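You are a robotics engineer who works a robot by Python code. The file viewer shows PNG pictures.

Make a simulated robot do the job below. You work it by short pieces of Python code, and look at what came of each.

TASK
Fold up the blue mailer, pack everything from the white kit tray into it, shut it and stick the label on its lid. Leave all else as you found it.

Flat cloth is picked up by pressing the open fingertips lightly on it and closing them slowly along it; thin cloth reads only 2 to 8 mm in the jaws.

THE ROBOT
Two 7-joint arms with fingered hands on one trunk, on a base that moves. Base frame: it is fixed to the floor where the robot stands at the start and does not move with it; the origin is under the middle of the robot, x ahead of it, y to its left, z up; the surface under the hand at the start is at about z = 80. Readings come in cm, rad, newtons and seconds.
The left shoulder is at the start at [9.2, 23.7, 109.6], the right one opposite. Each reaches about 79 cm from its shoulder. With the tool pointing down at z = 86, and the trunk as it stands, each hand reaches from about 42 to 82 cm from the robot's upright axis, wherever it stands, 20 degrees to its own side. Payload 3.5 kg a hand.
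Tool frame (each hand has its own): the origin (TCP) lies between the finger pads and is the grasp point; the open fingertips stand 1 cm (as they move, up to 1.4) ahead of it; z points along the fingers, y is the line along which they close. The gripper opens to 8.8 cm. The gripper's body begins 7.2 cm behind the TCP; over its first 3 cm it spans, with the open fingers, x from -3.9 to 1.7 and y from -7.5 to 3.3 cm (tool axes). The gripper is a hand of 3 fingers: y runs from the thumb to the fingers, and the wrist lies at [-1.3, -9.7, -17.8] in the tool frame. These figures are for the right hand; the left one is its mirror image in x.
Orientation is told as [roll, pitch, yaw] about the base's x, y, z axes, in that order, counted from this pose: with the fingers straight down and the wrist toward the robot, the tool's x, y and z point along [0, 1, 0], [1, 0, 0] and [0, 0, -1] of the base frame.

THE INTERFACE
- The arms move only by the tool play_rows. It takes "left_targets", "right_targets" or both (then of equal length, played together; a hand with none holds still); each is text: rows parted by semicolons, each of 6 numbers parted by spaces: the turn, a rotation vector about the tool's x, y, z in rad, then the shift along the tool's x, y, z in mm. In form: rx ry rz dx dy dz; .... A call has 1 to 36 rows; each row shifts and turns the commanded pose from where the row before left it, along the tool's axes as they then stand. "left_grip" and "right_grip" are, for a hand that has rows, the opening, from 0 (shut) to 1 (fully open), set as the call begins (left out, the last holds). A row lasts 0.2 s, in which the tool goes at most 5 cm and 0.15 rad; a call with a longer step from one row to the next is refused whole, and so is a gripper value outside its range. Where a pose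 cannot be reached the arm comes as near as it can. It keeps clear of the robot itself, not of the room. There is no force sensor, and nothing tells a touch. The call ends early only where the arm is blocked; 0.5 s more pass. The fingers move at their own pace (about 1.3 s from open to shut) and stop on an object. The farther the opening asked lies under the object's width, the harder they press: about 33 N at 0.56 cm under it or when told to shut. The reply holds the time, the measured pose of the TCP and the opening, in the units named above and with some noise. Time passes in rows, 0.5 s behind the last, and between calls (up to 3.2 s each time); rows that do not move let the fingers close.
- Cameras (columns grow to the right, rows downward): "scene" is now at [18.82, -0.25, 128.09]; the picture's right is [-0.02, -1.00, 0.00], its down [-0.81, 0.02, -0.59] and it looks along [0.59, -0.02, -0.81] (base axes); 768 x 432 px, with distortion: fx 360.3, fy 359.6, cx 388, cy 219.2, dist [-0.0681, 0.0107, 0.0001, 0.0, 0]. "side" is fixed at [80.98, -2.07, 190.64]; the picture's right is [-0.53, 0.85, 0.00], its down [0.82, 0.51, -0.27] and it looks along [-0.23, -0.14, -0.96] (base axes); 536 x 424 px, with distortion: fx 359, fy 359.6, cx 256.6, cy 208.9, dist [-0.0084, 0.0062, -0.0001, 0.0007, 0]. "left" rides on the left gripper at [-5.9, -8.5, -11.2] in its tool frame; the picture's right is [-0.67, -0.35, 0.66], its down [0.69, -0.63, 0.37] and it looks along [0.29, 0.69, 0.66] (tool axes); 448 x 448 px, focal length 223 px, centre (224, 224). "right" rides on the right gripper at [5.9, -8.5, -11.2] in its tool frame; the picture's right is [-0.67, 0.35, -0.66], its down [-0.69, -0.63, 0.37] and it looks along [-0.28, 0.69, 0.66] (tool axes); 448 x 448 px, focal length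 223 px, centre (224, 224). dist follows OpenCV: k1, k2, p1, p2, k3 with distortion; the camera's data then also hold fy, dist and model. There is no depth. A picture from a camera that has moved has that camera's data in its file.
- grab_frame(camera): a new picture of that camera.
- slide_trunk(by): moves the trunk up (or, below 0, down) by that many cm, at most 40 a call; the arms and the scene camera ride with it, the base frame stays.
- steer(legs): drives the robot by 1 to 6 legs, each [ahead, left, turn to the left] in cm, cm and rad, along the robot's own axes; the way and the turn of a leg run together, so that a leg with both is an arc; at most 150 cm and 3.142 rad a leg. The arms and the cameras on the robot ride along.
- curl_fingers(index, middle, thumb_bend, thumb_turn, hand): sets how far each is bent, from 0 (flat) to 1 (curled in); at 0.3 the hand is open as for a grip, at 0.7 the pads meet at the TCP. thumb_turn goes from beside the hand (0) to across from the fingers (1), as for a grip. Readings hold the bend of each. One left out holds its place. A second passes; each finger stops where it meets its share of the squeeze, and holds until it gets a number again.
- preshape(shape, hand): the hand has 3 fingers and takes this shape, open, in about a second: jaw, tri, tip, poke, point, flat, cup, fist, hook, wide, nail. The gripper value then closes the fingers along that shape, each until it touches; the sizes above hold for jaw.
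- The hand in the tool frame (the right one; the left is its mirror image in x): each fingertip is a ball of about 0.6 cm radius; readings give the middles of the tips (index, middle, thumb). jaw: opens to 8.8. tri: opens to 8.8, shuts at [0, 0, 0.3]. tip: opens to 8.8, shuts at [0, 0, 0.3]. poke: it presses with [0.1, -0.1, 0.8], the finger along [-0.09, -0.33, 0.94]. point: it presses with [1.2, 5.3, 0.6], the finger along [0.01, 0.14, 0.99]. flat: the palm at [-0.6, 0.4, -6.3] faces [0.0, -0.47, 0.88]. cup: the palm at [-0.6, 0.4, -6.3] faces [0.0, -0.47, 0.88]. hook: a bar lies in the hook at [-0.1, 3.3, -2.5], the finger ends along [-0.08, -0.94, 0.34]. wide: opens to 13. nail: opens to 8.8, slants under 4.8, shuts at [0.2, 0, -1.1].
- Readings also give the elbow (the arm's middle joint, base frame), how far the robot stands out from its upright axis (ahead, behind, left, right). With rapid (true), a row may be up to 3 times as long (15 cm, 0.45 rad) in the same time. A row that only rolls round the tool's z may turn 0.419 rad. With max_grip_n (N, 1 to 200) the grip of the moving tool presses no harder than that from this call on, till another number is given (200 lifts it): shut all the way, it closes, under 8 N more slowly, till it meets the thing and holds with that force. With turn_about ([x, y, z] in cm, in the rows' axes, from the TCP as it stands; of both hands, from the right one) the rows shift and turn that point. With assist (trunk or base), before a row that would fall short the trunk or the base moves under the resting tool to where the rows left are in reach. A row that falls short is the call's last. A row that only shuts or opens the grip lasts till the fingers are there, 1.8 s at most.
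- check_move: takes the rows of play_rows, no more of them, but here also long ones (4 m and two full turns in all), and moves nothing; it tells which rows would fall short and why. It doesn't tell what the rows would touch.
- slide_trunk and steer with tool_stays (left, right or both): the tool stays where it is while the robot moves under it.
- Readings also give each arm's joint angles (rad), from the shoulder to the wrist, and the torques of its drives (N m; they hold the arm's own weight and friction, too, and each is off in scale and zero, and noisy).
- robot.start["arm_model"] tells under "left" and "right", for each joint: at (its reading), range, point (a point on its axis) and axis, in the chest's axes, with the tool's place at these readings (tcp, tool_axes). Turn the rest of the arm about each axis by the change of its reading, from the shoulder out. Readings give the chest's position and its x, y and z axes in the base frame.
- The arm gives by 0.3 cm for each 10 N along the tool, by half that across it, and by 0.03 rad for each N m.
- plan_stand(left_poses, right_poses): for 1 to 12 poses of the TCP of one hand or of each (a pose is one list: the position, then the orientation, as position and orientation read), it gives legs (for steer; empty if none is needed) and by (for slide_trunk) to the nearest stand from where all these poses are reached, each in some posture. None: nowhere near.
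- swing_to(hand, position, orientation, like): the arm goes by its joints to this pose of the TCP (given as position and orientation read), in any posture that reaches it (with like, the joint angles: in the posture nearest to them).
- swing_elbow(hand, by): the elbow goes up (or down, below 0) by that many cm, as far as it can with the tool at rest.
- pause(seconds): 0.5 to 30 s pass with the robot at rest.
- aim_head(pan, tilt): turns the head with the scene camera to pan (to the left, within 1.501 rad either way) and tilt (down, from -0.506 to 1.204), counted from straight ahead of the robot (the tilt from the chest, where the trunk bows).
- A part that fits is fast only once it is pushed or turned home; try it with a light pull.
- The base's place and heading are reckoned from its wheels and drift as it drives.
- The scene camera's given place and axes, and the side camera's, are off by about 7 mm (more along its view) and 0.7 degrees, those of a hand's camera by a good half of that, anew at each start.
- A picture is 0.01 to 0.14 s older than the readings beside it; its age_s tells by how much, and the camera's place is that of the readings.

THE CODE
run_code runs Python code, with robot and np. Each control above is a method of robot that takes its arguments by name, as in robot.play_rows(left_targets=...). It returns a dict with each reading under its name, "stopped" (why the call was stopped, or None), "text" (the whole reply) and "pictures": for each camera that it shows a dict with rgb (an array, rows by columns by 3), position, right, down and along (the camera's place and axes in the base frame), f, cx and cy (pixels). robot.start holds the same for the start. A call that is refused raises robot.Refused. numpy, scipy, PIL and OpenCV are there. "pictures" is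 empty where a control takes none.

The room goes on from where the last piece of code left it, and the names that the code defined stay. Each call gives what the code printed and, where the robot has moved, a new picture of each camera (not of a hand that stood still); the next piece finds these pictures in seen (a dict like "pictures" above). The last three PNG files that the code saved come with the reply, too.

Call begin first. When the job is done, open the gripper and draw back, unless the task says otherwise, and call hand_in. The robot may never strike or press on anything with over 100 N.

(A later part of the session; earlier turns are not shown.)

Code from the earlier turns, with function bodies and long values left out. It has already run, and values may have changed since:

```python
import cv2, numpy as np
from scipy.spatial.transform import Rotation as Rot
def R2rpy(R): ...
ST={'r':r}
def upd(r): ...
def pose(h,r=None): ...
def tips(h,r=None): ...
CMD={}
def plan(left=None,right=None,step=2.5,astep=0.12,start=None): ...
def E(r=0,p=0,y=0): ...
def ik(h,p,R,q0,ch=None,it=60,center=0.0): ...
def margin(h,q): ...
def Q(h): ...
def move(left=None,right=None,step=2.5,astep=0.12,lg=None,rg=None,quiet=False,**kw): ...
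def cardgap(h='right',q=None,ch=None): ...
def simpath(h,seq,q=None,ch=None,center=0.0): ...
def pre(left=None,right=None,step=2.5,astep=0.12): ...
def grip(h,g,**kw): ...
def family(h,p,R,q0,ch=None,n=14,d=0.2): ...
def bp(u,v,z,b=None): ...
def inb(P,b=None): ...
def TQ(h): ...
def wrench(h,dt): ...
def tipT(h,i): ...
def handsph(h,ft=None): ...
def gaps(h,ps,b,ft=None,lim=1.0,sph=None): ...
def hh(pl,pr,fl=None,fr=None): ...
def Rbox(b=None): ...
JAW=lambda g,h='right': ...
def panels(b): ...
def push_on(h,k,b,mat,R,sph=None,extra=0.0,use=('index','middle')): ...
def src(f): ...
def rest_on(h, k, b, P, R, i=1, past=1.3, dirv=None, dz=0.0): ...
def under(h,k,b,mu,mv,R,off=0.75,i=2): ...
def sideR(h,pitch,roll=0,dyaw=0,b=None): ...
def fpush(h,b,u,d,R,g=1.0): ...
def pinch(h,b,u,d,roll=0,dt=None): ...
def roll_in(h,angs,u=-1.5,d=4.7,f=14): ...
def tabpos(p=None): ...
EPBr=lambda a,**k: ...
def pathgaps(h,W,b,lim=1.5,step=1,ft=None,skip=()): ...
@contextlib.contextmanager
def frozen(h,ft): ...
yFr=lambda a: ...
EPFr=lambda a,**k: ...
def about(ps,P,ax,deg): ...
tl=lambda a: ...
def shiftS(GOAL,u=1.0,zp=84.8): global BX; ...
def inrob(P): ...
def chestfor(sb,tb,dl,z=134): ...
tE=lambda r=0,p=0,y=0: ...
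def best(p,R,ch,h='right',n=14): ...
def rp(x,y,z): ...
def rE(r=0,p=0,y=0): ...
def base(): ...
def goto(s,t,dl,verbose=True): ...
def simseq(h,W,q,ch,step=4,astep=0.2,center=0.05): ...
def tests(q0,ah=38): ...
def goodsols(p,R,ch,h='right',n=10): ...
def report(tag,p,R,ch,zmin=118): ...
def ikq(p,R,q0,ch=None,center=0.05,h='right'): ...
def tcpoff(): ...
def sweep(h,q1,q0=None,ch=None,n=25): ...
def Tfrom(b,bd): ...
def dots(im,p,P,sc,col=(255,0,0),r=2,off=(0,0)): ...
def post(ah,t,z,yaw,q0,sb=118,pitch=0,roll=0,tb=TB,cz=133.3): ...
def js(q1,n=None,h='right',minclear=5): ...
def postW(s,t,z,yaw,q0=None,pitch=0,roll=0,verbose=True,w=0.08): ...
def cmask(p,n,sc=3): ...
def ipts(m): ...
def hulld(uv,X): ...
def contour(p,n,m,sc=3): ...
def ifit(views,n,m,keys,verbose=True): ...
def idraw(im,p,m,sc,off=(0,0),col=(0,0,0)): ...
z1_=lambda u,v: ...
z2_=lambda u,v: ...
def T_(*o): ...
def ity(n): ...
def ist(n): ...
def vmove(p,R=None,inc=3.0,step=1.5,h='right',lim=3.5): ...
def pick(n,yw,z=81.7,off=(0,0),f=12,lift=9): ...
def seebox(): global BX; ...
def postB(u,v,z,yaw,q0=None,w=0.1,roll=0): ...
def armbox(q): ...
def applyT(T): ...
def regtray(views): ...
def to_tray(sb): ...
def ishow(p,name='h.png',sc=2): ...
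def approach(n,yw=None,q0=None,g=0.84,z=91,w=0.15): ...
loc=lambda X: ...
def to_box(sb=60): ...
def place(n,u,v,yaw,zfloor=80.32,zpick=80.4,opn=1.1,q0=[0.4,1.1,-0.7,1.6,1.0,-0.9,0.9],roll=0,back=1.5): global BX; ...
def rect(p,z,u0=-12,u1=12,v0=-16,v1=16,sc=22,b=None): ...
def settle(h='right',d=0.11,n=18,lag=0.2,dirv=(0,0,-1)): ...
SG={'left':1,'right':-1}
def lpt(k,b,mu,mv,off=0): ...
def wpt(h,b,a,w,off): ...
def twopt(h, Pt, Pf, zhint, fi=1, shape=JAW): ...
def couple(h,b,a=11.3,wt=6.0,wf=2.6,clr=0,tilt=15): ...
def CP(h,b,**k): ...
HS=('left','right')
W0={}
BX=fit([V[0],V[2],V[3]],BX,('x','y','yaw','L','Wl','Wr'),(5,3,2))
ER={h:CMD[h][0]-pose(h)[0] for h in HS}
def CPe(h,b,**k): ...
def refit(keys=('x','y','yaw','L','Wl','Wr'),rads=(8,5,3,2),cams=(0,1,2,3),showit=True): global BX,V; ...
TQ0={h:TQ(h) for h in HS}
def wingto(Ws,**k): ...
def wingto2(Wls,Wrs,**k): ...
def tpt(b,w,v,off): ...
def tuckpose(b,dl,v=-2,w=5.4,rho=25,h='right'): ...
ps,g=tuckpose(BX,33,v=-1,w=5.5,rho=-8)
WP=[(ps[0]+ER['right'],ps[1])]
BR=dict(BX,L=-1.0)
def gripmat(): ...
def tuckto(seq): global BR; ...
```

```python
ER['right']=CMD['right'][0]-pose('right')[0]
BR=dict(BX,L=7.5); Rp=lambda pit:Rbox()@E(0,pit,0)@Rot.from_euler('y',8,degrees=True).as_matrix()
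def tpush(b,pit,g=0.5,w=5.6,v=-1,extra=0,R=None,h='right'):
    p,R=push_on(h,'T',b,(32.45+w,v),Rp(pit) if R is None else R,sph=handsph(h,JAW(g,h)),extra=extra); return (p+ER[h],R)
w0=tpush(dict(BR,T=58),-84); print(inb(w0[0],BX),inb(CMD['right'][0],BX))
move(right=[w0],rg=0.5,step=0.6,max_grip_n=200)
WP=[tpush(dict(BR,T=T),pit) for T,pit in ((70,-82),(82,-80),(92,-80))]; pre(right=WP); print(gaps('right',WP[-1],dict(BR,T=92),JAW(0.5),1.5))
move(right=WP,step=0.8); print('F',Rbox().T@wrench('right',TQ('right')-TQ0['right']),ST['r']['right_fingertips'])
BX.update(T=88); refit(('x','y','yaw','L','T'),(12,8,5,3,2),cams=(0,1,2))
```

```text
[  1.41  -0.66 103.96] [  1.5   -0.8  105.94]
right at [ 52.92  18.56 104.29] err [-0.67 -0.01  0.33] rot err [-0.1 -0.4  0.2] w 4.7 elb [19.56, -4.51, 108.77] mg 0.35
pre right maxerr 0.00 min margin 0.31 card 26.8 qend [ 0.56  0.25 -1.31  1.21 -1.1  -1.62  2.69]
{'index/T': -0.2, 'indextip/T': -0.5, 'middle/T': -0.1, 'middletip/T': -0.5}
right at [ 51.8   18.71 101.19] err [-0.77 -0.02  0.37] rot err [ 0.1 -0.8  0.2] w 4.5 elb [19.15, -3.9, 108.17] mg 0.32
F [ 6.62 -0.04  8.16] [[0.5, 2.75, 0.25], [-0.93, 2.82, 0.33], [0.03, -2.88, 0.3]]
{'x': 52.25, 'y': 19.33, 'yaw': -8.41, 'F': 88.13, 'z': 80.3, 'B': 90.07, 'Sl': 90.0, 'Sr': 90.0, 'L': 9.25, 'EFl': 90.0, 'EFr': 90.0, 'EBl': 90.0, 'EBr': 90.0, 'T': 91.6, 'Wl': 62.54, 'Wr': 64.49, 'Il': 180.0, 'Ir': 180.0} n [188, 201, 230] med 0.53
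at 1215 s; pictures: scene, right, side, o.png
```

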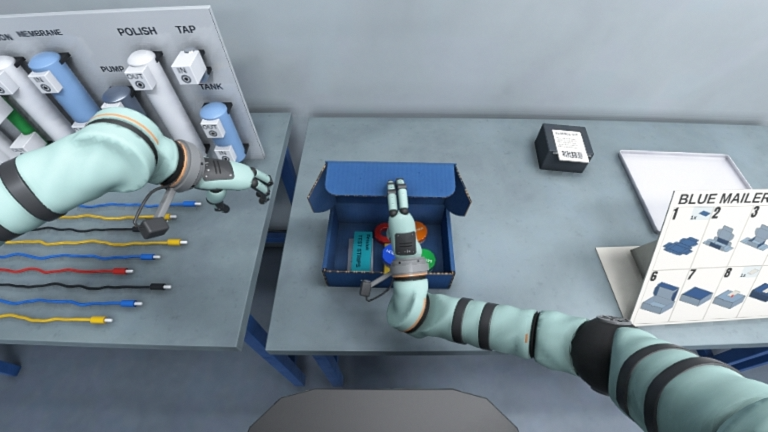

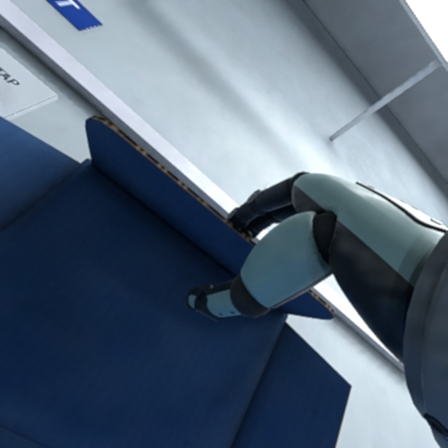

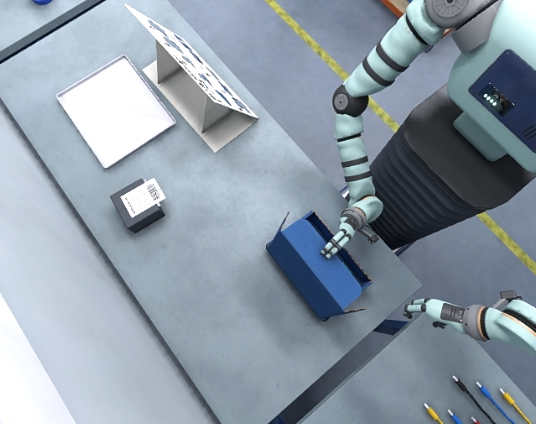

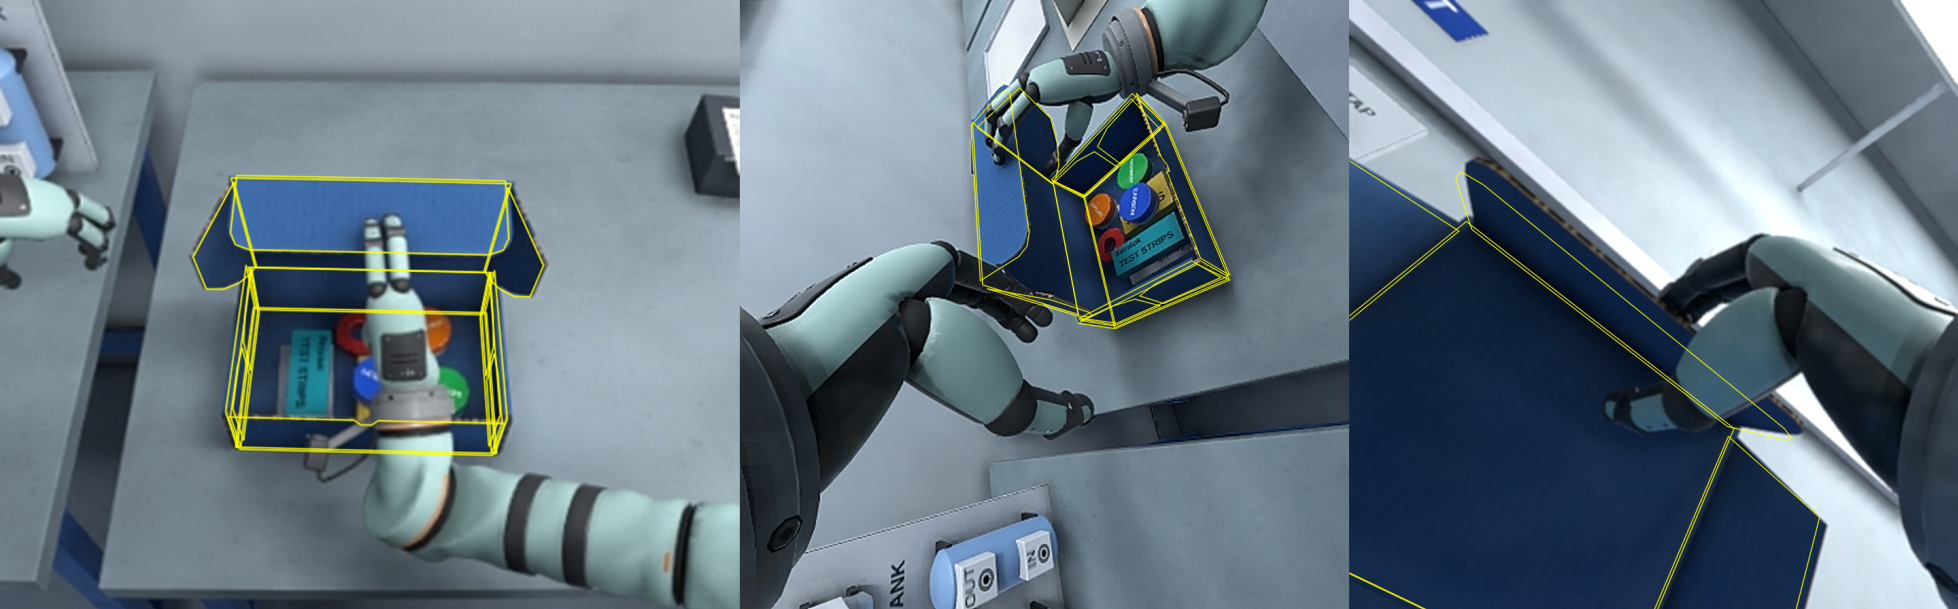

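```python
BR=dict(BX,L=8.5)
WP=[tpush(dict(BR,T=T),pit,w=5.4) for T,pit in ((102,-80),(112,-80))]; print(gaps('right',WP[-1],dict(BR,T=112),JAW(0.5),1.5))
move(right=WP,step=0.7); print('F',Rbox().T@wrench('right',TQ('right')-TQ0['right']),ST['r']['right_fingertips'])
BX.update(T=108); refit(('x','y','yaw','L','T'),(12,8,5,3,2),cams=(0,1,2),showit=False)
WP=[tpush(dict(BR,T=T,L=L),pit,w=5.6) for T,L,pit in ((95,7,-80),(80,4,-78),(68,2,-76))]
WP.append((WP[-1][0]+Rbox()@[-6,-1,2],WP[-1][1]))
move(right=WP,step=1.0)
BX.update(T=72,L=1); refit(('x','y','yaw','L','T'),(12,8,5,3,2))
```

```text
{'index/T': -0.1, 'indextip/T': -0.5, 'middle/T': -0.2, 'middletip/T': -0.6}
right at [52.1  18.68 99.31] err [-0.75  0.1   0.41] rot err [-0.  -0.9  0.3] w 4.4 elb [18.82, -2.5, 107.41] mg 0.24
F [7.55 1.61 7.97] [[0.5, 2.66, 0.3], [-0.89, 2.88, 0.41], [0.03, -2.88, 0.3]]
{'x': 52.27, 'y': 19.38, 'yaw': -8.45, 'F': 88.13, 'z': 80.3, 'B': 90.07, 'Sl': 90.0, 'Sr': 90.0, 'L': 9.84, 'EFl': 90.0, 'EFr': 90.0, 'EBl': 90.0, 'EBr': 90.0, 'T': 101.38, 'Wl': 62.54, 'Wr': 64.49, 'Il': 180.0, 'Ir': 180.0} n [183, 210, 203] med 0.55
right at [ 47.81  18.34 106.08] err [-0.59  0.11  0.28] rot err [-0.1 -0.3  0.1] w 4.38 elb [17.43, -8.31, 108.92] mg 0.60
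{'x': 52.32, 'y': 19.44, 'yaw': -8.54, 'F': 88.13, 'z': 80.3, 'B': 90.07, 'Sl': 90.0, 'Sr': 90.0, 'L': -0.52, 'EFl': 90.0, 'EFr': 90.0, 'EBl': 90.0, 'EBr': 90.0, 'T': 74.96, 'Wl': 62.54, 'Wr': 64.49, 'Il': 180.0, 'Ir': 180.0} n [204, 204, 224, 15] med 0.55
at 1220 s; pictures: scene, right, side, o.png
```

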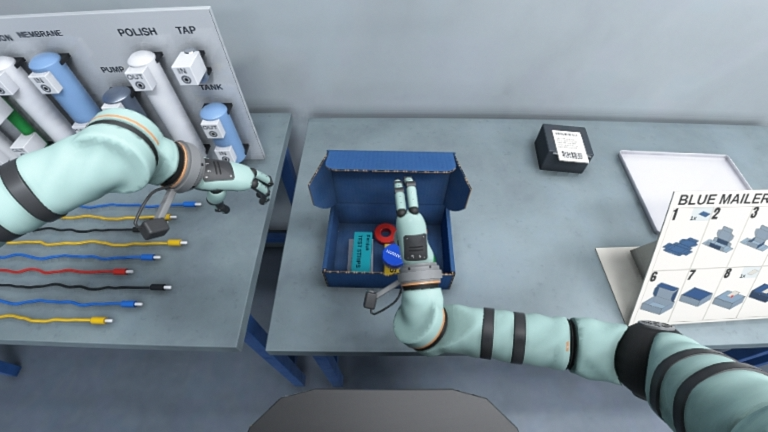

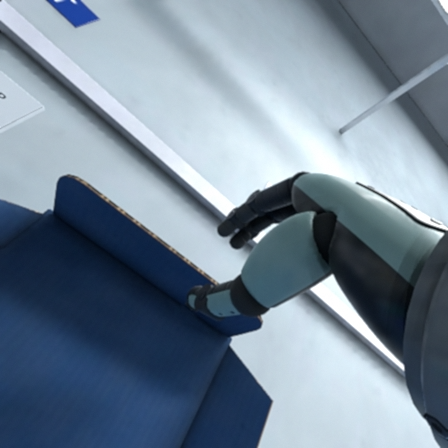

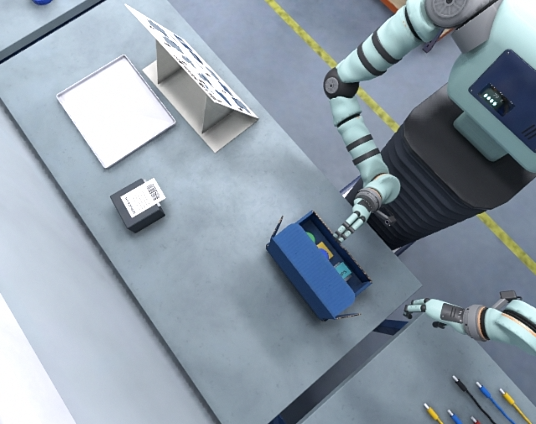

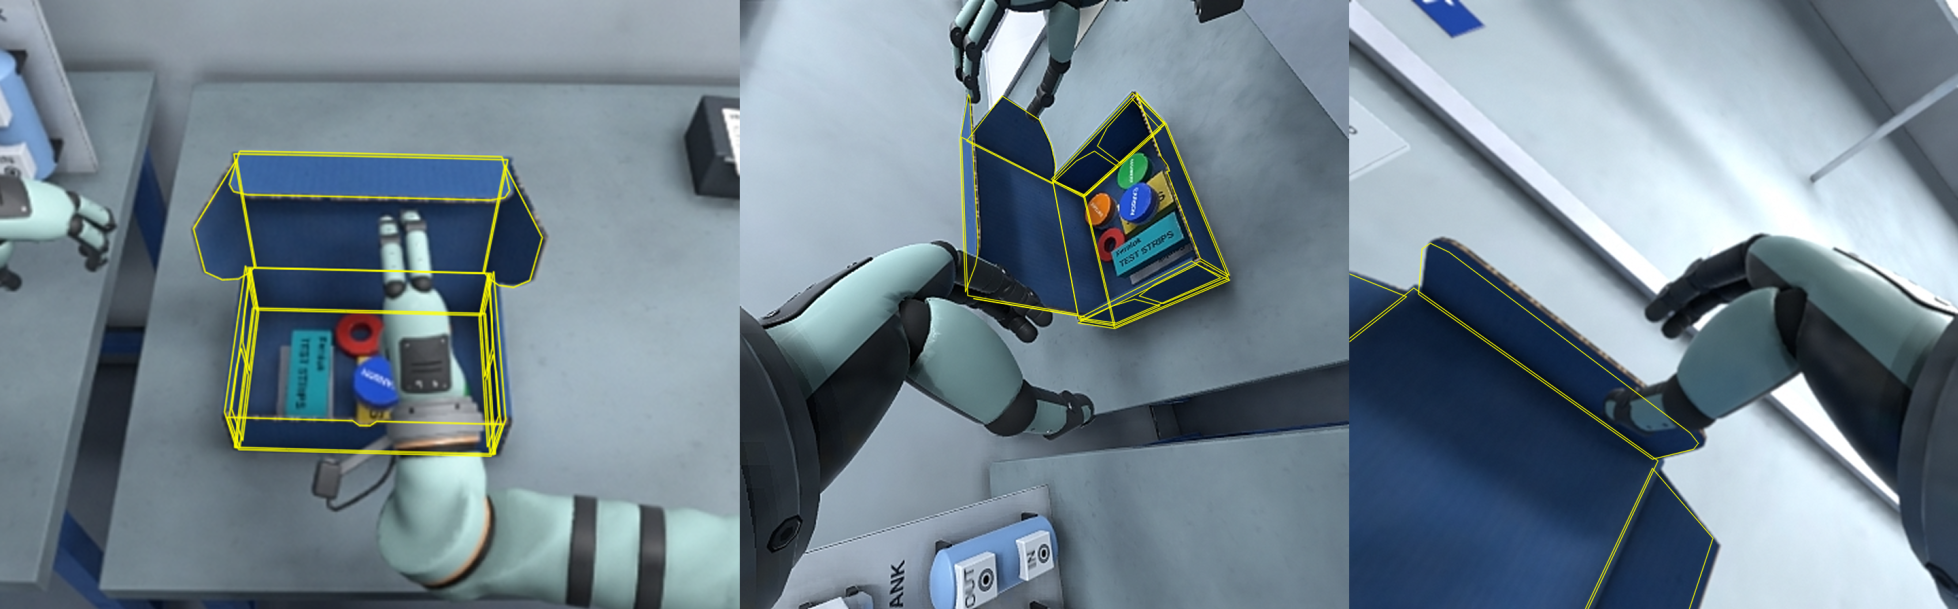

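```python
def corner(h,b,a=12.3,w=4.7,af=13.2,vf=9.3,clr=0.0,out=28,fwd=0,follow=0.7,W=None):
    sg=SG[h]; bb=dict(b) if W is None else dict(b,Wl=W,Wr=W)
    Pt=wpt(h,bb,a,w,-0.72); Pf=lpt('L',bb,16.25+af,sg*vf,-0.72-clr)
    z=np.array([0,-sg*np.sin(np.radians(out)),-np.cos(np.radians(out))]); z=Rbox(bb) @ E0(-(fwd+follow*bb['L']))@z
    return twopt(h,Pt,Pf,z,fi=0)
E0=lambda d:Rot.from_euler('y',d,degrees=True).as_matrix()
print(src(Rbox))
for out in (25,40):
  for h in ('left',):
    q=Q(h)
    for L in (0,15,30,45,55):
        b=dict(BX,L=L,Wl=92,Wr=92,T=73); ps,g=corner(h,b,out=out); pr,_=corner('right',b,out=out)
        q,e=ik(h,ps[0],ps[1],q,None,100)
        print(out,L,np.degrees(R2rpy(Rbox().T@ps[1])).round(),'g %.2f'%g,q,'e %.1f mg %.2f'%(e,margin(h,q)),gaps(h,ps,b,JAW(g,h),0.6),hh(ps,pr,JAW(g,'left'),JAW(g,'right')))
```

```text
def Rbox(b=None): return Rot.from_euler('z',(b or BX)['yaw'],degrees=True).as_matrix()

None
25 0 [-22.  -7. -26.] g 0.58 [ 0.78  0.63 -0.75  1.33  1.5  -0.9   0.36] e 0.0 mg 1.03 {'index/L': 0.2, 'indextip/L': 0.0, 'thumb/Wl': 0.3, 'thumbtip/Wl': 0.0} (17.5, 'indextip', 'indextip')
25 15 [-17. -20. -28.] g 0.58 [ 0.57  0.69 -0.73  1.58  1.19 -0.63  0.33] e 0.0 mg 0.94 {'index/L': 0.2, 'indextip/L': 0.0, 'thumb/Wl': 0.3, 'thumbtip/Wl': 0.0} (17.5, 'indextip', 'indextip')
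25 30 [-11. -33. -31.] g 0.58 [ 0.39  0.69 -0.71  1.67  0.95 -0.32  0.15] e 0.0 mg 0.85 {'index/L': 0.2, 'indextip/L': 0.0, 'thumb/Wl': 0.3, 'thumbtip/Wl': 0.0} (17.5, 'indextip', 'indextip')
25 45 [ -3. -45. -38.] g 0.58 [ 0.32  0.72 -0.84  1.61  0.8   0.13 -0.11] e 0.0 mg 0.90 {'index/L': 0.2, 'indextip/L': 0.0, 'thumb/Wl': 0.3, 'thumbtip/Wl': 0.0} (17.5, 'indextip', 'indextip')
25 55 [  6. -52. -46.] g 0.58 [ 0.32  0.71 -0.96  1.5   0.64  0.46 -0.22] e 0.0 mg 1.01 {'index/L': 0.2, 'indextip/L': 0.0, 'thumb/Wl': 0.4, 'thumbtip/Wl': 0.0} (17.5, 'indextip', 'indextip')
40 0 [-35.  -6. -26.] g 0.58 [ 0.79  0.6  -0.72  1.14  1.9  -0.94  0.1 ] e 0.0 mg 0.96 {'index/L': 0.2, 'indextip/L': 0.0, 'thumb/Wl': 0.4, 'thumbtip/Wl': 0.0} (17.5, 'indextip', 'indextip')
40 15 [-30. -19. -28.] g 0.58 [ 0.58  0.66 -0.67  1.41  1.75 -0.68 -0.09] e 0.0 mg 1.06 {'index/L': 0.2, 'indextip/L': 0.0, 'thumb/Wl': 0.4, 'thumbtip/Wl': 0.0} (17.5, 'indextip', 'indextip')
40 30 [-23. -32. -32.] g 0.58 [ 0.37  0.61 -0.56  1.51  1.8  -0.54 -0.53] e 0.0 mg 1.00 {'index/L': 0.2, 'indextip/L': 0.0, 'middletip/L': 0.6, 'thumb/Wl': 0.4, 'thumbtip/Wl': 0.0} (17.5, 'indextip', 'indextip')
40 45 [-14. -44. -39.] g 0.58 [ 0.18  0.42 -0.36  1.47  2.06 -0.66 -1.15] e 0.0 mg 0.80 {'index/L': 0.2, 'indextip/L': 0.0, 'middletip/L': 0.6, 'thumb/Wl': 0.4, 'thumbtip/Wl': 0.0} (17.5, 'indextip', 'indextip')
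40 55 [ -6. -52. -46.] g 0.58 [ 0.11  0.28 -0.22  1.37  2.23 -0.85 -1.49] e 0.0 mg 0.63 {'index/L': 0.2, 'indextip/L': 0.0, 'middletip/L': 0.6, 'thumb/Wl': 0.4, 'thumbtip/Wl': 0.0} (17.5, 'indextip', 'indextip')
at 1220 s; pictures: none, as the robot has not moved
```

```python
KW=dict(out=30,follow=0.35)
for h in HS:
    ps,g=corner(h,dict(BX,L=0),W=92,clr=0.25,**KW); sg=SG[h]
    hov=(ps[0]+Rbox()@[0.8,sg*3.6,0],ps[1])
    if h=='right': WP=[(CMD[h][0]+Rbox()@[-3,-6,3],CMD[h][1]),(bp(-2,-20,109),ps[1]),(hov[0]+Rbox()@[0,sg*2,7.5],ps[1]),hov]
    else: WP=[(hov[0]+Rbox()@[0,sg*2,7.5],ps[1]),hov]
    print(h,g,pathgaps(h,WP,BX,1.5,ft=JAW(g,h))); W0[h]=WP
    WP2=WP+[corner(h,dict(BX,L=L),W=92,**KW)[0] for L in (0,15,30,45,55)]
    o=simpath(h,plan(**{h:WP2})[h]); print('err %.2f'%max(e for q,e in o),'mg %.2f'%min(margin(h,q) for q,e in o),'q6',max(q[5] for q,e in o),o[-1][0],'card %.1f'%min(cardgap(h,q) for q,e in o))
    for L in (0,30,55):
        b=dict(BX,L=L,Wl=92,Wr=92); ps,g=corner(h,b,**KW); print(L,gaps(h,ps,b,JAW(g,h),1.0))
```

```text
left 0.6082699603614239 {'indextip/L': 1.2, 'indextip/Wl': 1.2, 'thumbtip/Wl': 1.1, 'index/L': 1.4, 'index/Wl': 1.4, 'thumb/Wl': 1.3}
err 0.01 mg 0.51 q6 -0.4029873317717022 [ 0.15  0.33 -0.27  1.34  2.31 -0.88 -1.46] card 59.4
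0 {'index/L': 0.2, 'indextip/L': 0.0, 'middle/L': 1.0, 'middletip/L': 0.6, 'index/T': 0.8, 'thumb/Wl': 0.3, 'thumbtip/Wl': 0.0}
30 {'index/L': 0.2, 'indextip/L': 0.0, 'middle/L': 1.0, 'middletip/L': 0.6, 'thumb/Wl': 0.4, 'thumbtip/Wl': 0.0}
55 {'index/L': 0.3, 'indextip/L': 0.0, 'middle/L': 0.9, 'middletip/L': 0.6, 'thumb/Wl': 0.5, 'thumbtip/Wl': 0.0}
right 0.6082699603614257 {'indextip/L': 1.2, 'indextip/Wr': 1.2, 'index/L': 1.4, 'index/Wr': 1.4, 'thumbtip/Wr': 1.3}
err 0.01 mg 0.25 q6 0.5715629348572149 [ 0.28  0.68 -0.78  1.4  -0.23  0.57  0.7 ] card 16.1
0 {'index/L': 0.2, 'indextip/L': 0.0, 'middle/L': 1.0, 'middletip/L': 0.6, 'index/T': 0.8, 'thumb/Wr': 0.3, 'thumbtip/Wr': 0.0}
30 {'index/L': 0.2, 'indextip/L': 0.0, 'middle/L': 1.0, 'middletip/L': 0.6, 'thumb/Wr': 0.4, 'thumbtip/Wr': 0.0}
55 {'index/L': 0.3, 'indextip/L': 0.0, 'middle/L': 0.9, 'middletip/L': 0.6, 'thumb/Wr': 0.5, 'thumbtip/Wr': 0.0}
at 1220 s; pictures: none, as the robot has not moved
```

```python
move(left=[W0['left'][0],W0['left'][0],W0['left'][0]],right=W0['right'][:3],lg=0.6,rg=0.6)
print(Q('left'),Q('right'))
F_=family('right',CMD['right'][0],CMD['right'][1],Q('right'),None,n=12,d=0.1); qn=min(F_,key=lambda q:np.abs(q-Q('left')).sum()); print(qn)
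if np.abs(qn-Q('right')).max()>0.15: js(qn,minclear=1.0)
refit(('x','y','yaw','L','T','Wl','Wr'),(6,4,3,2))
```

```text
left at [ 61.87  35.02 108.59] err [-0.34  0.07  0.07] rot err [-0.3 -0.4  0. ] w 5.18 elb [32.97, 64.59, 121.87] mg 1.05
right at [ 56.8    1.64 108.89] err [-0.42 -0.07  0.37] rot err [ 0.1 -0.3  0.2] w 5.27 elb [26.83, -16.4, 141.66] mg 0.33
[ 0.84  0.84 -0.72  1.4   1.81 -0.99  0.34] [ 1.71  0.99 -2.23  1.48  0.44  0.33  1.81]
[ 1.82  0.85 -2.5   1.44  0.91  0.48  1.44]
sweep s,t,z [ 38.  16. 107.] [ 59.  34. 129.] card 19.8 box 4.8
at [40.6 28.4] 108.29 q [ 1.81  0.86 -2.47  1.45  0.88  0.46  1.46] card 19.8
{'x': 52.44, 'y': 19.34, 'yaw': -8.54, 'F': 88.13, 'z': 80.3, 'B': 90.07, 'Sl': 90.0, 'Sr': 90.0, 'L': 0.26, 'EFl': 90.0, 'EFr': 90.0, 'EBl': 90.0, 'EBr': 90.0, 'T': 76.9, 'Wl': 63.0, 'Wr': 62.71, 'Il': 180.0, 'Ir': 180.0} n [218, 195, 153, 127] med 0.67
at 1227 s; pictures: scene, right, left, side, o.png
```

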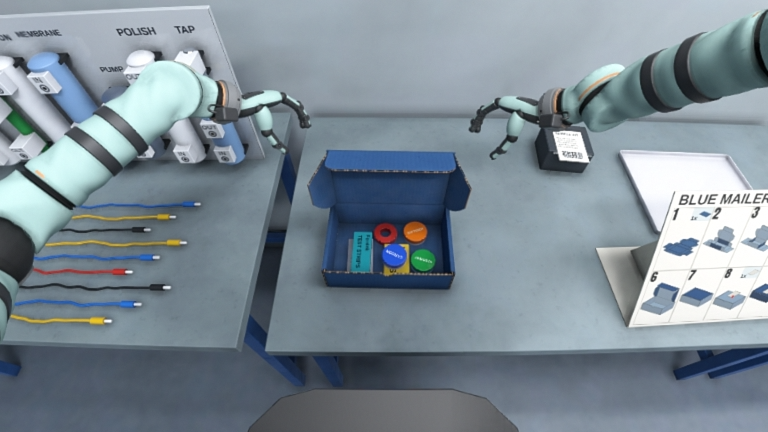

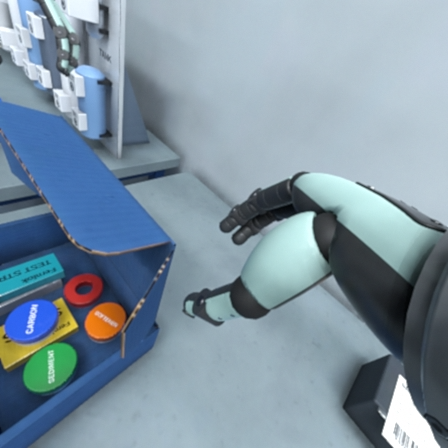

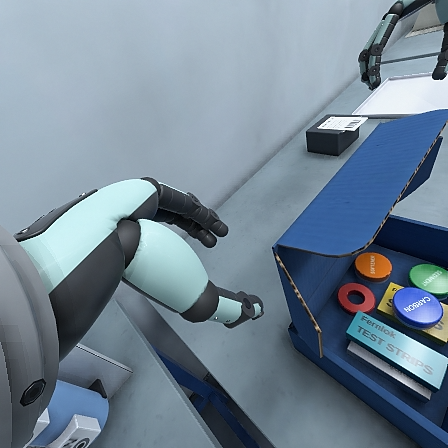

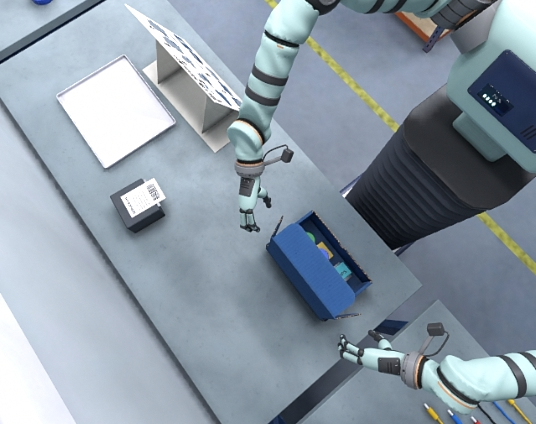

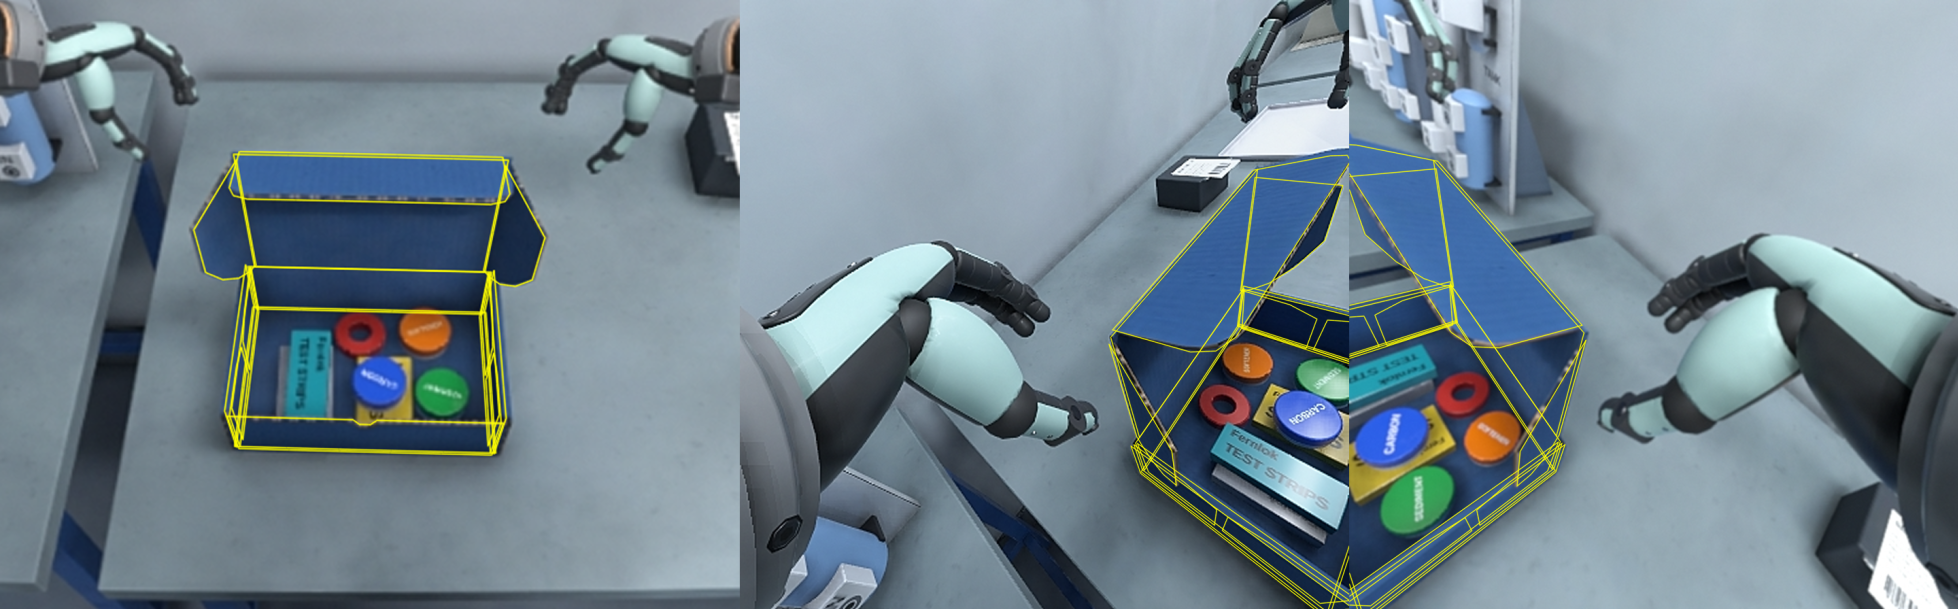

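```python
qn,e=ik('right',CMD['right'][0]+Rbox()@[0,-2,2],CMD['right'][1],Q('left'),None,100); print(qn,e)
c,zl=sweep('right',qn)
if c>3: js(qn,minclear=3)
```

```text
[ 0.82  0.92 -0.69  1.43  1.85 -1.01  0.37] 0.0008767963538844922
sweep s,t,z [ 31.  16. 105.] [ 61.  36. 130.] card 17.2 box 0.7
at 1227 s; pictures: none, as the robot has not moved
```

```python
P0=CMD['right']; move(right=[P0[0]+Rbox()@[-2,-5,6]])
qn,e=ik('right',CMD['right'][0],CMD['right'][1],Q('left'),None,100); print(qn,e)
js(qn,minclear=3)
move(right=[W0['right'][2]]); print(Q('right'),Q('left'))
```

```text
right at [ 54.6   -2.91 114.16] err [ 0.15 -0.01 -0.13] rot err [ 0.1 -0.1 -0.1] w 5.27 elb [23.91, -17.25, 146.92] mg 0.08
[ 0.81  1.06 -0.64  1.54  1.95 -1.07  0.41] 3.717252586643281e-05
sweep s,t,z [ 37.  14. 112.] [ 64.  37. 134.] card 19.1 box 8.1
at [45.6 26.8] 113.63 q [ 0.8   1.04 -0.64  1.53  1.93 -1.07  0.4 ] card 18.9
right at [ 57.3    1.57 108.43] err [ 0.08 -0.14 -0.09] rot err [0.2 0.  0. ] w 5.28 elb [21.79, -19.39, 122.04] mg 1.08
[ 0.81  0.88 -0.7   1.44  1.78 -0.97  0.39] [ 0.84  0.83 -0.7   1.4   1.8  -1.01  0.34]
at 1235 s; pictures: scene, side
```

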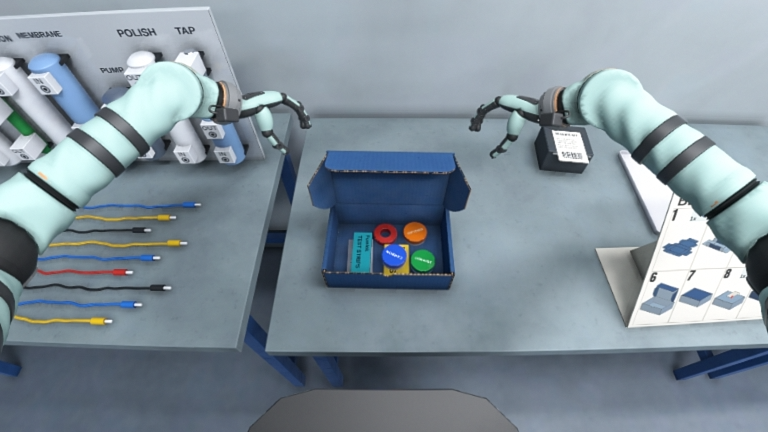

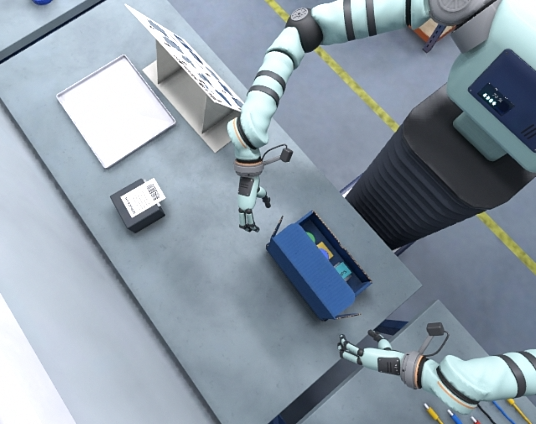

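```python
def corner2(h,b,W=94,a=12.3,w=4.7,af=13.2,vf=9.3,clr=0.0,out=30,follow=0.35):
    ps,g=corner(h,b,a=a,w=w,af=af,vf=vf,clr=clr,out=out,follow=follow,W=W)
    Pt=wpt(h,dict(b,Wl=W,Wr=W),a,w,-0.72); return (Pt-ps[1]@tipT(h,2)+ER[h],ps[1])
ER={h:CMD[h][0]-pose(h)[0] for h in HS}; BR=dict(BX,L=0)
WP={h:[(corner2(h,BR,clr=0.25)[0]+Rbox()@[0.7,SG[h]*3.4,0],corner2(h,BR,clr=0.25)[1])] for h in HS}
move(**WP,step=1.5); ER={h:CMD[h][0]-pose(h)[0] for h in HS}; TQ0={h:TQ(h) for h in HS}
for h in HS: print(gaps(h,pose(h),BX,None,1.5))
move(**{h:[corner2(h,BR,clr=0.25)] for h in HS},step=0.6)
for h in HS: print(h,'F',Rbox().T@wrench(h,TQ(h)-TQ0[h]),inb(tips(h),BX))
BX.update(Wl=93,Wr=93); refit(('x','y','yaw','L','Wl','Wr'),(8,5,3,2))
```

```text
left at [ 62.04  32.65 101.14] err [-0.21  0.04  0.28] rot err [ 0.1 -0.2  0. ] w 5.18 elb [32.61, 61.31, 118.22] mg 1.09
right at [ 57.8    4.05 101.22] err [ 0.21 -0.01  0.06] rot err [-0.   0.2  0.4] w 5.28 elb [21.95, -16.46, 118.22] mg 1.14
{'indextip/L': 1.3, 'indextip/Wl': 1.3, 'thumb/Wl': 1.2, 'thumbtip/Wl': 1.0}
{'index/L': 1.4, 'indextip/L': 1.2, 'index/Wr': 1.4, 'indextip/Wr': 1.2, 'thumb/Wr': 1.0, 'thumbtip/Wr': 0.8}
left at [ 60.55  29.2  100.89] err [-0.37 -0.12  0.15] rot err [ 0.  -0.2 -0.1] w 5.24 elb [33.0, 60.53, 117.55] mg 1.05
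right at [ 57.3    7.34 101.1 ] err [ 0.02 -0.06  0.09] rot err [-0.   0.2  0.4] w 5.32 elb [22.21, -15.74, 118.16] mg 1.11
left F [-1.67  3.03  0.98] [[  9.25   9.08 101.19]
 [  9.77  10.18 100.54]
 [  3.5   12.17 100.28]]
right F [-1.87 -4.18  1.6 ] [[  9.22  -9.26 101.34]
 [  9.82 -10.44 100.75]
 [  3.65 -12.37 100.51]]
{'x': 52.28, 'y': 19.34, 'yaw': -8.59, 'F': 88.13, 'z': 80.3, 'B': 90.07, 'Sl': 90.0, 'Sr': 90.0, 'L': -0.45, 'EFl': 90.0, 'EFr': 90.0, 'EBl': 90.0, 'EBr': 90.0, 'T': 76.9, 'Wl': 93.45, 'Wr': 92.58, 'Il': 180.0, 'Ir': 180.0} n [231, 156, 99, 96] med 0.68
at 1239 s; pictures: scene, right, left, side, o.png
```

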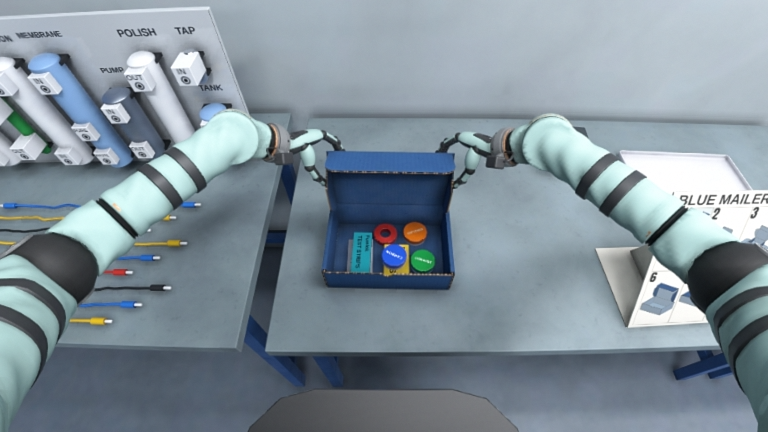

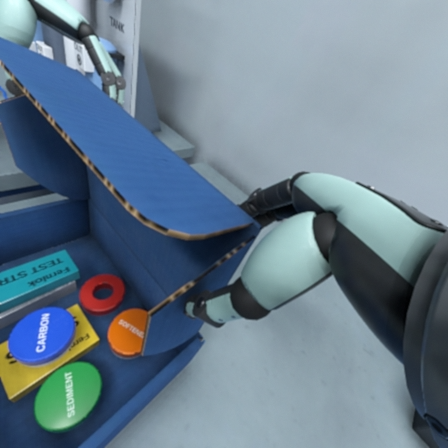

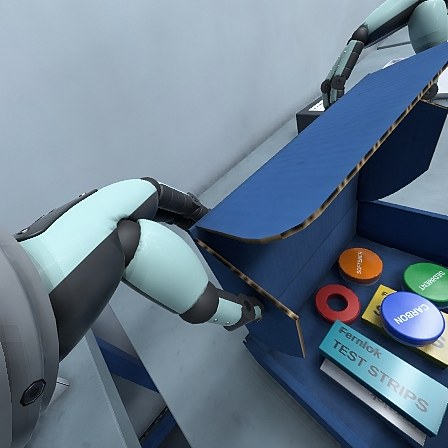

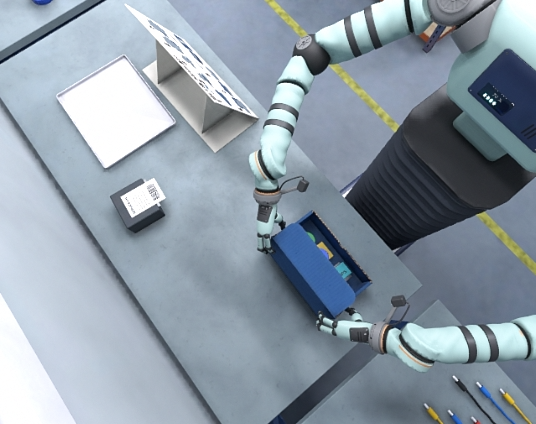

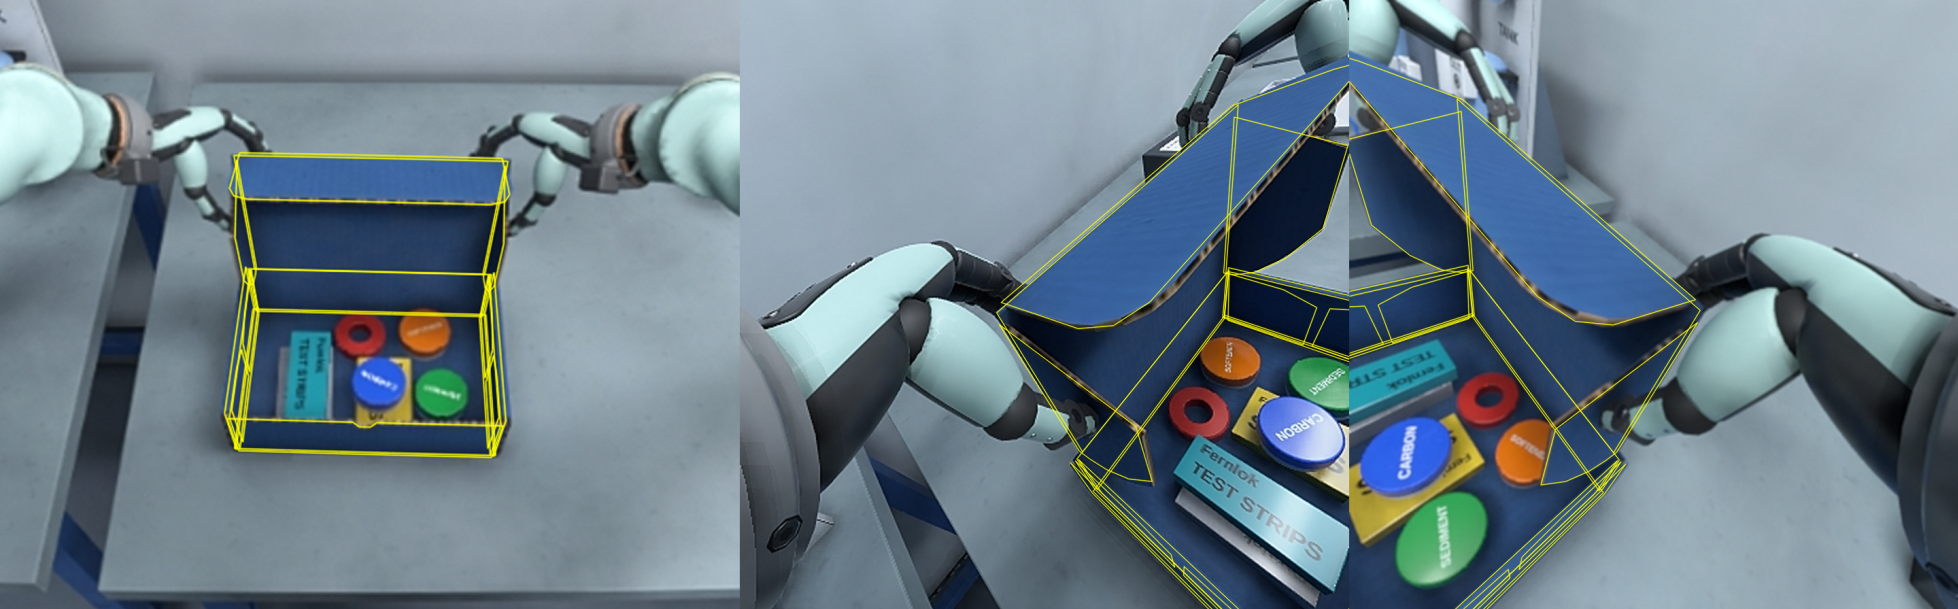

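```python
BR=dict(BX)
def lidto(seq,W=94):
    WP={h:[corner2(h,dict(BR,L=L),W=W,a=12.3-da,af=13.2-da) for L,da in seq] for h in HS}
    move(**WP,step=0.8,astep=0.06)
    for h in HS: print(h,'F',Rbox().T@wrench(h,TQ(h)-TQ0[h]))
lidto([(0,0.15),(8,0.4),(16,0.65),(25,0.9)]); BX.update(L=22); refit(('x','y','yaw','L','Wl','Wr'),(14,10,6,3,2))
```

```text
left at [55.65 29.99 98.17] err [-0.3   0.05  0.24] rot err [ 0.2 -0.2 -0. ] w 5.34 elb [25.08, 63.49, 111.87] mg 0.99
right at [52.16  8.34 98.27] err [0.03 0.18 0.15] rot err [ 0.2 -0.2 -0.1] w 3.13 elb [14.22, -17.46, 112.89] mg 0.91
left F [3.06 1.7  0.18]
right F [ 5.85 -1.61  4.33]
{'x': 52.06, 'y': 19.17, 'yaw': -9.02, 'F': 88.13, 'z': 80.3, 'B': 90.07, 'Sl': 90.0, 'Sr': 90.0, 'L': 24.28, 'EFl': 90.0, 'EFr': 90.0, 'EBl': 90.0, 'EBr': 90.0, 'T': 76.9, 'Wl': 90.28, 'Wr': 103.79, 'Il': 180.0, 'Ir': 180.0} n [194, 157, 94, 85] med 0.76
at 1241 s; pictures: scene, right, left, side, o.png
```

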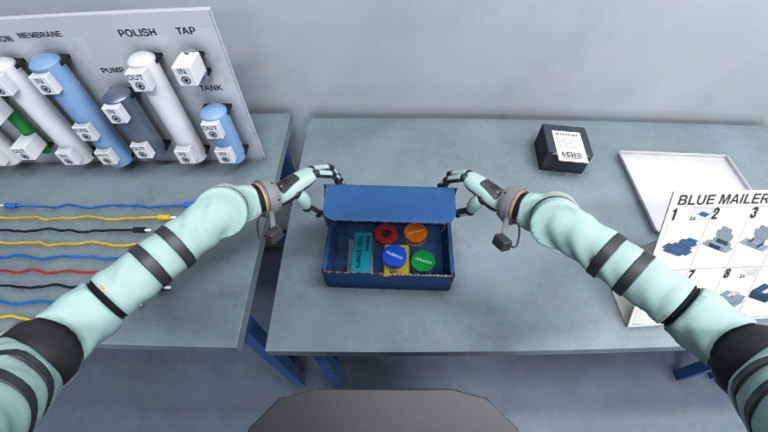

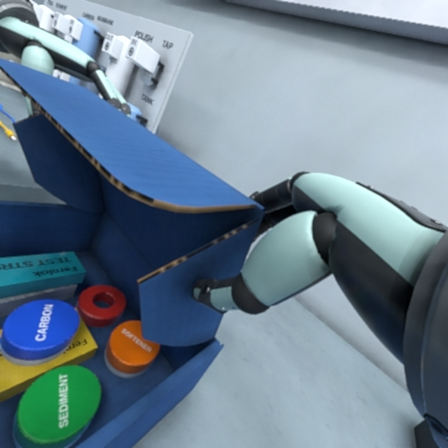

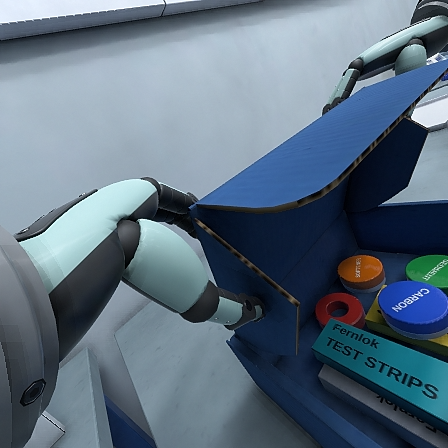

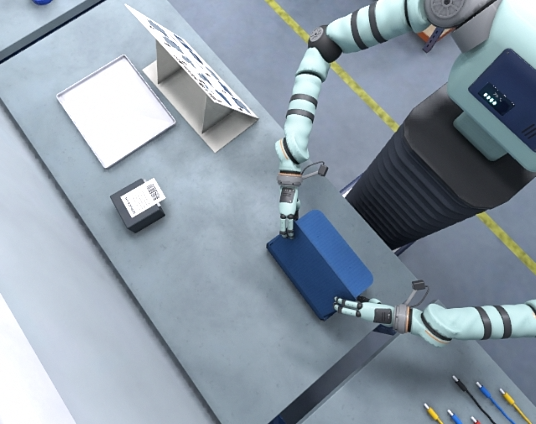

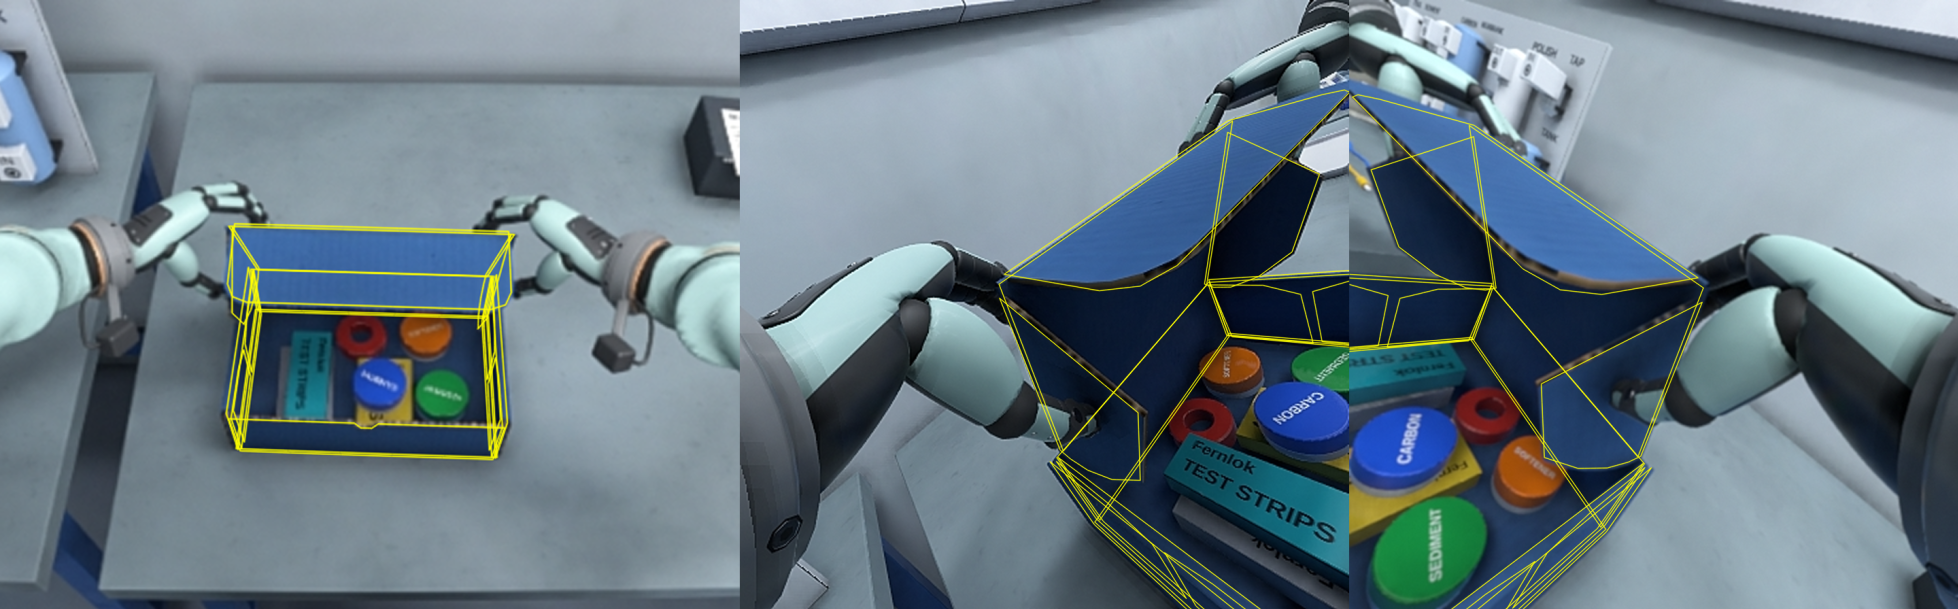

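```python
for h in HS: print(h,ST['r'][h+'_bend'],ST['r'][h+'_fingertips'],ST['r'][h+'_gripper_width'])
print(ST['r']['text'])
```

```text
left [0.47, 0.46, 0.45, 0.99] [[-0.52, 3.24, 0.34], [0.85, 3.2, 0.37], [-0.08, -3.45, 0.3]] 5.34
right [0.53, 0.57, 0.56, 1.0] [[0.49, 2.44, 0.41], [-0.85, 2.15, 0.3], [-0.11, -2.2, 0.34]] 3.13
time_s: 1241.2
left_position: [55.65, 29.99, 98.17]
left_orientation: [-0.391, -0.498, -0.649]
left_gripper_width: 5.34
left_shape: jaw
left_bend: [0.47, 0.46, 0.45, 0.99]
left_fingertips: [[-0.52, 3.24, 0.34], [0.85, 3.2, 0.37], [-0.08, -3.45, 0.3]]
left_joint angles: [0.447, 0.658, -0.672, 1.525, 1.564, -0.44, -0.243]
left_joint torques: [11.44, 3.43, 5.62, 4.51, 0.09, 0.51, 0.36]
left_elbow: [25.08, 63.49, 111.87]
right_position: [52.16, 8.34, 98.27]
right_orientation: [0.398, -0.502, 0.344]
right_gripper_width: 3.13
right_shape: jaw
right_bend: [0.53, 0.57, 0.56, 1.0]
right_fingertips: [[0.49, 2.44, 0.41], [-0.85, 2.15, 0.3], [-0.11, -2.2, 0.34]]
right_joint angles: [0.433, 0.74, -0.733, 1.599, 1.41, -0.326, -0.072]
right_joint torques: [8.49, 4.45, 2.84, 2.85, 0.29, -0.04, -0.09]
right_elbow: [14.22, -17.46, 112.89]
left joints allow a turn about the tool's z of: [0.0, 0.0]
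right joints allow a turn about the tool's z of: [0.0, 0.0]
trunk travel left (down, up): [-40.3, 5.2]
robot x, y, heading: [4.05, 26.28, -0.125]
stands out: [55.8, 25.6, 47.7, 49.7]
chest position: [1.32, 26.29, 133.05]
chest axes: [[0.9924, -0.1225, -0.0091], [0.1225, 0.9925, 0.0], [0.009, -0.0011, 1.0]]
head pan, tilt: [0.002, 0.949]
at 1241 s; pictures: none, as the robot has not moved
```

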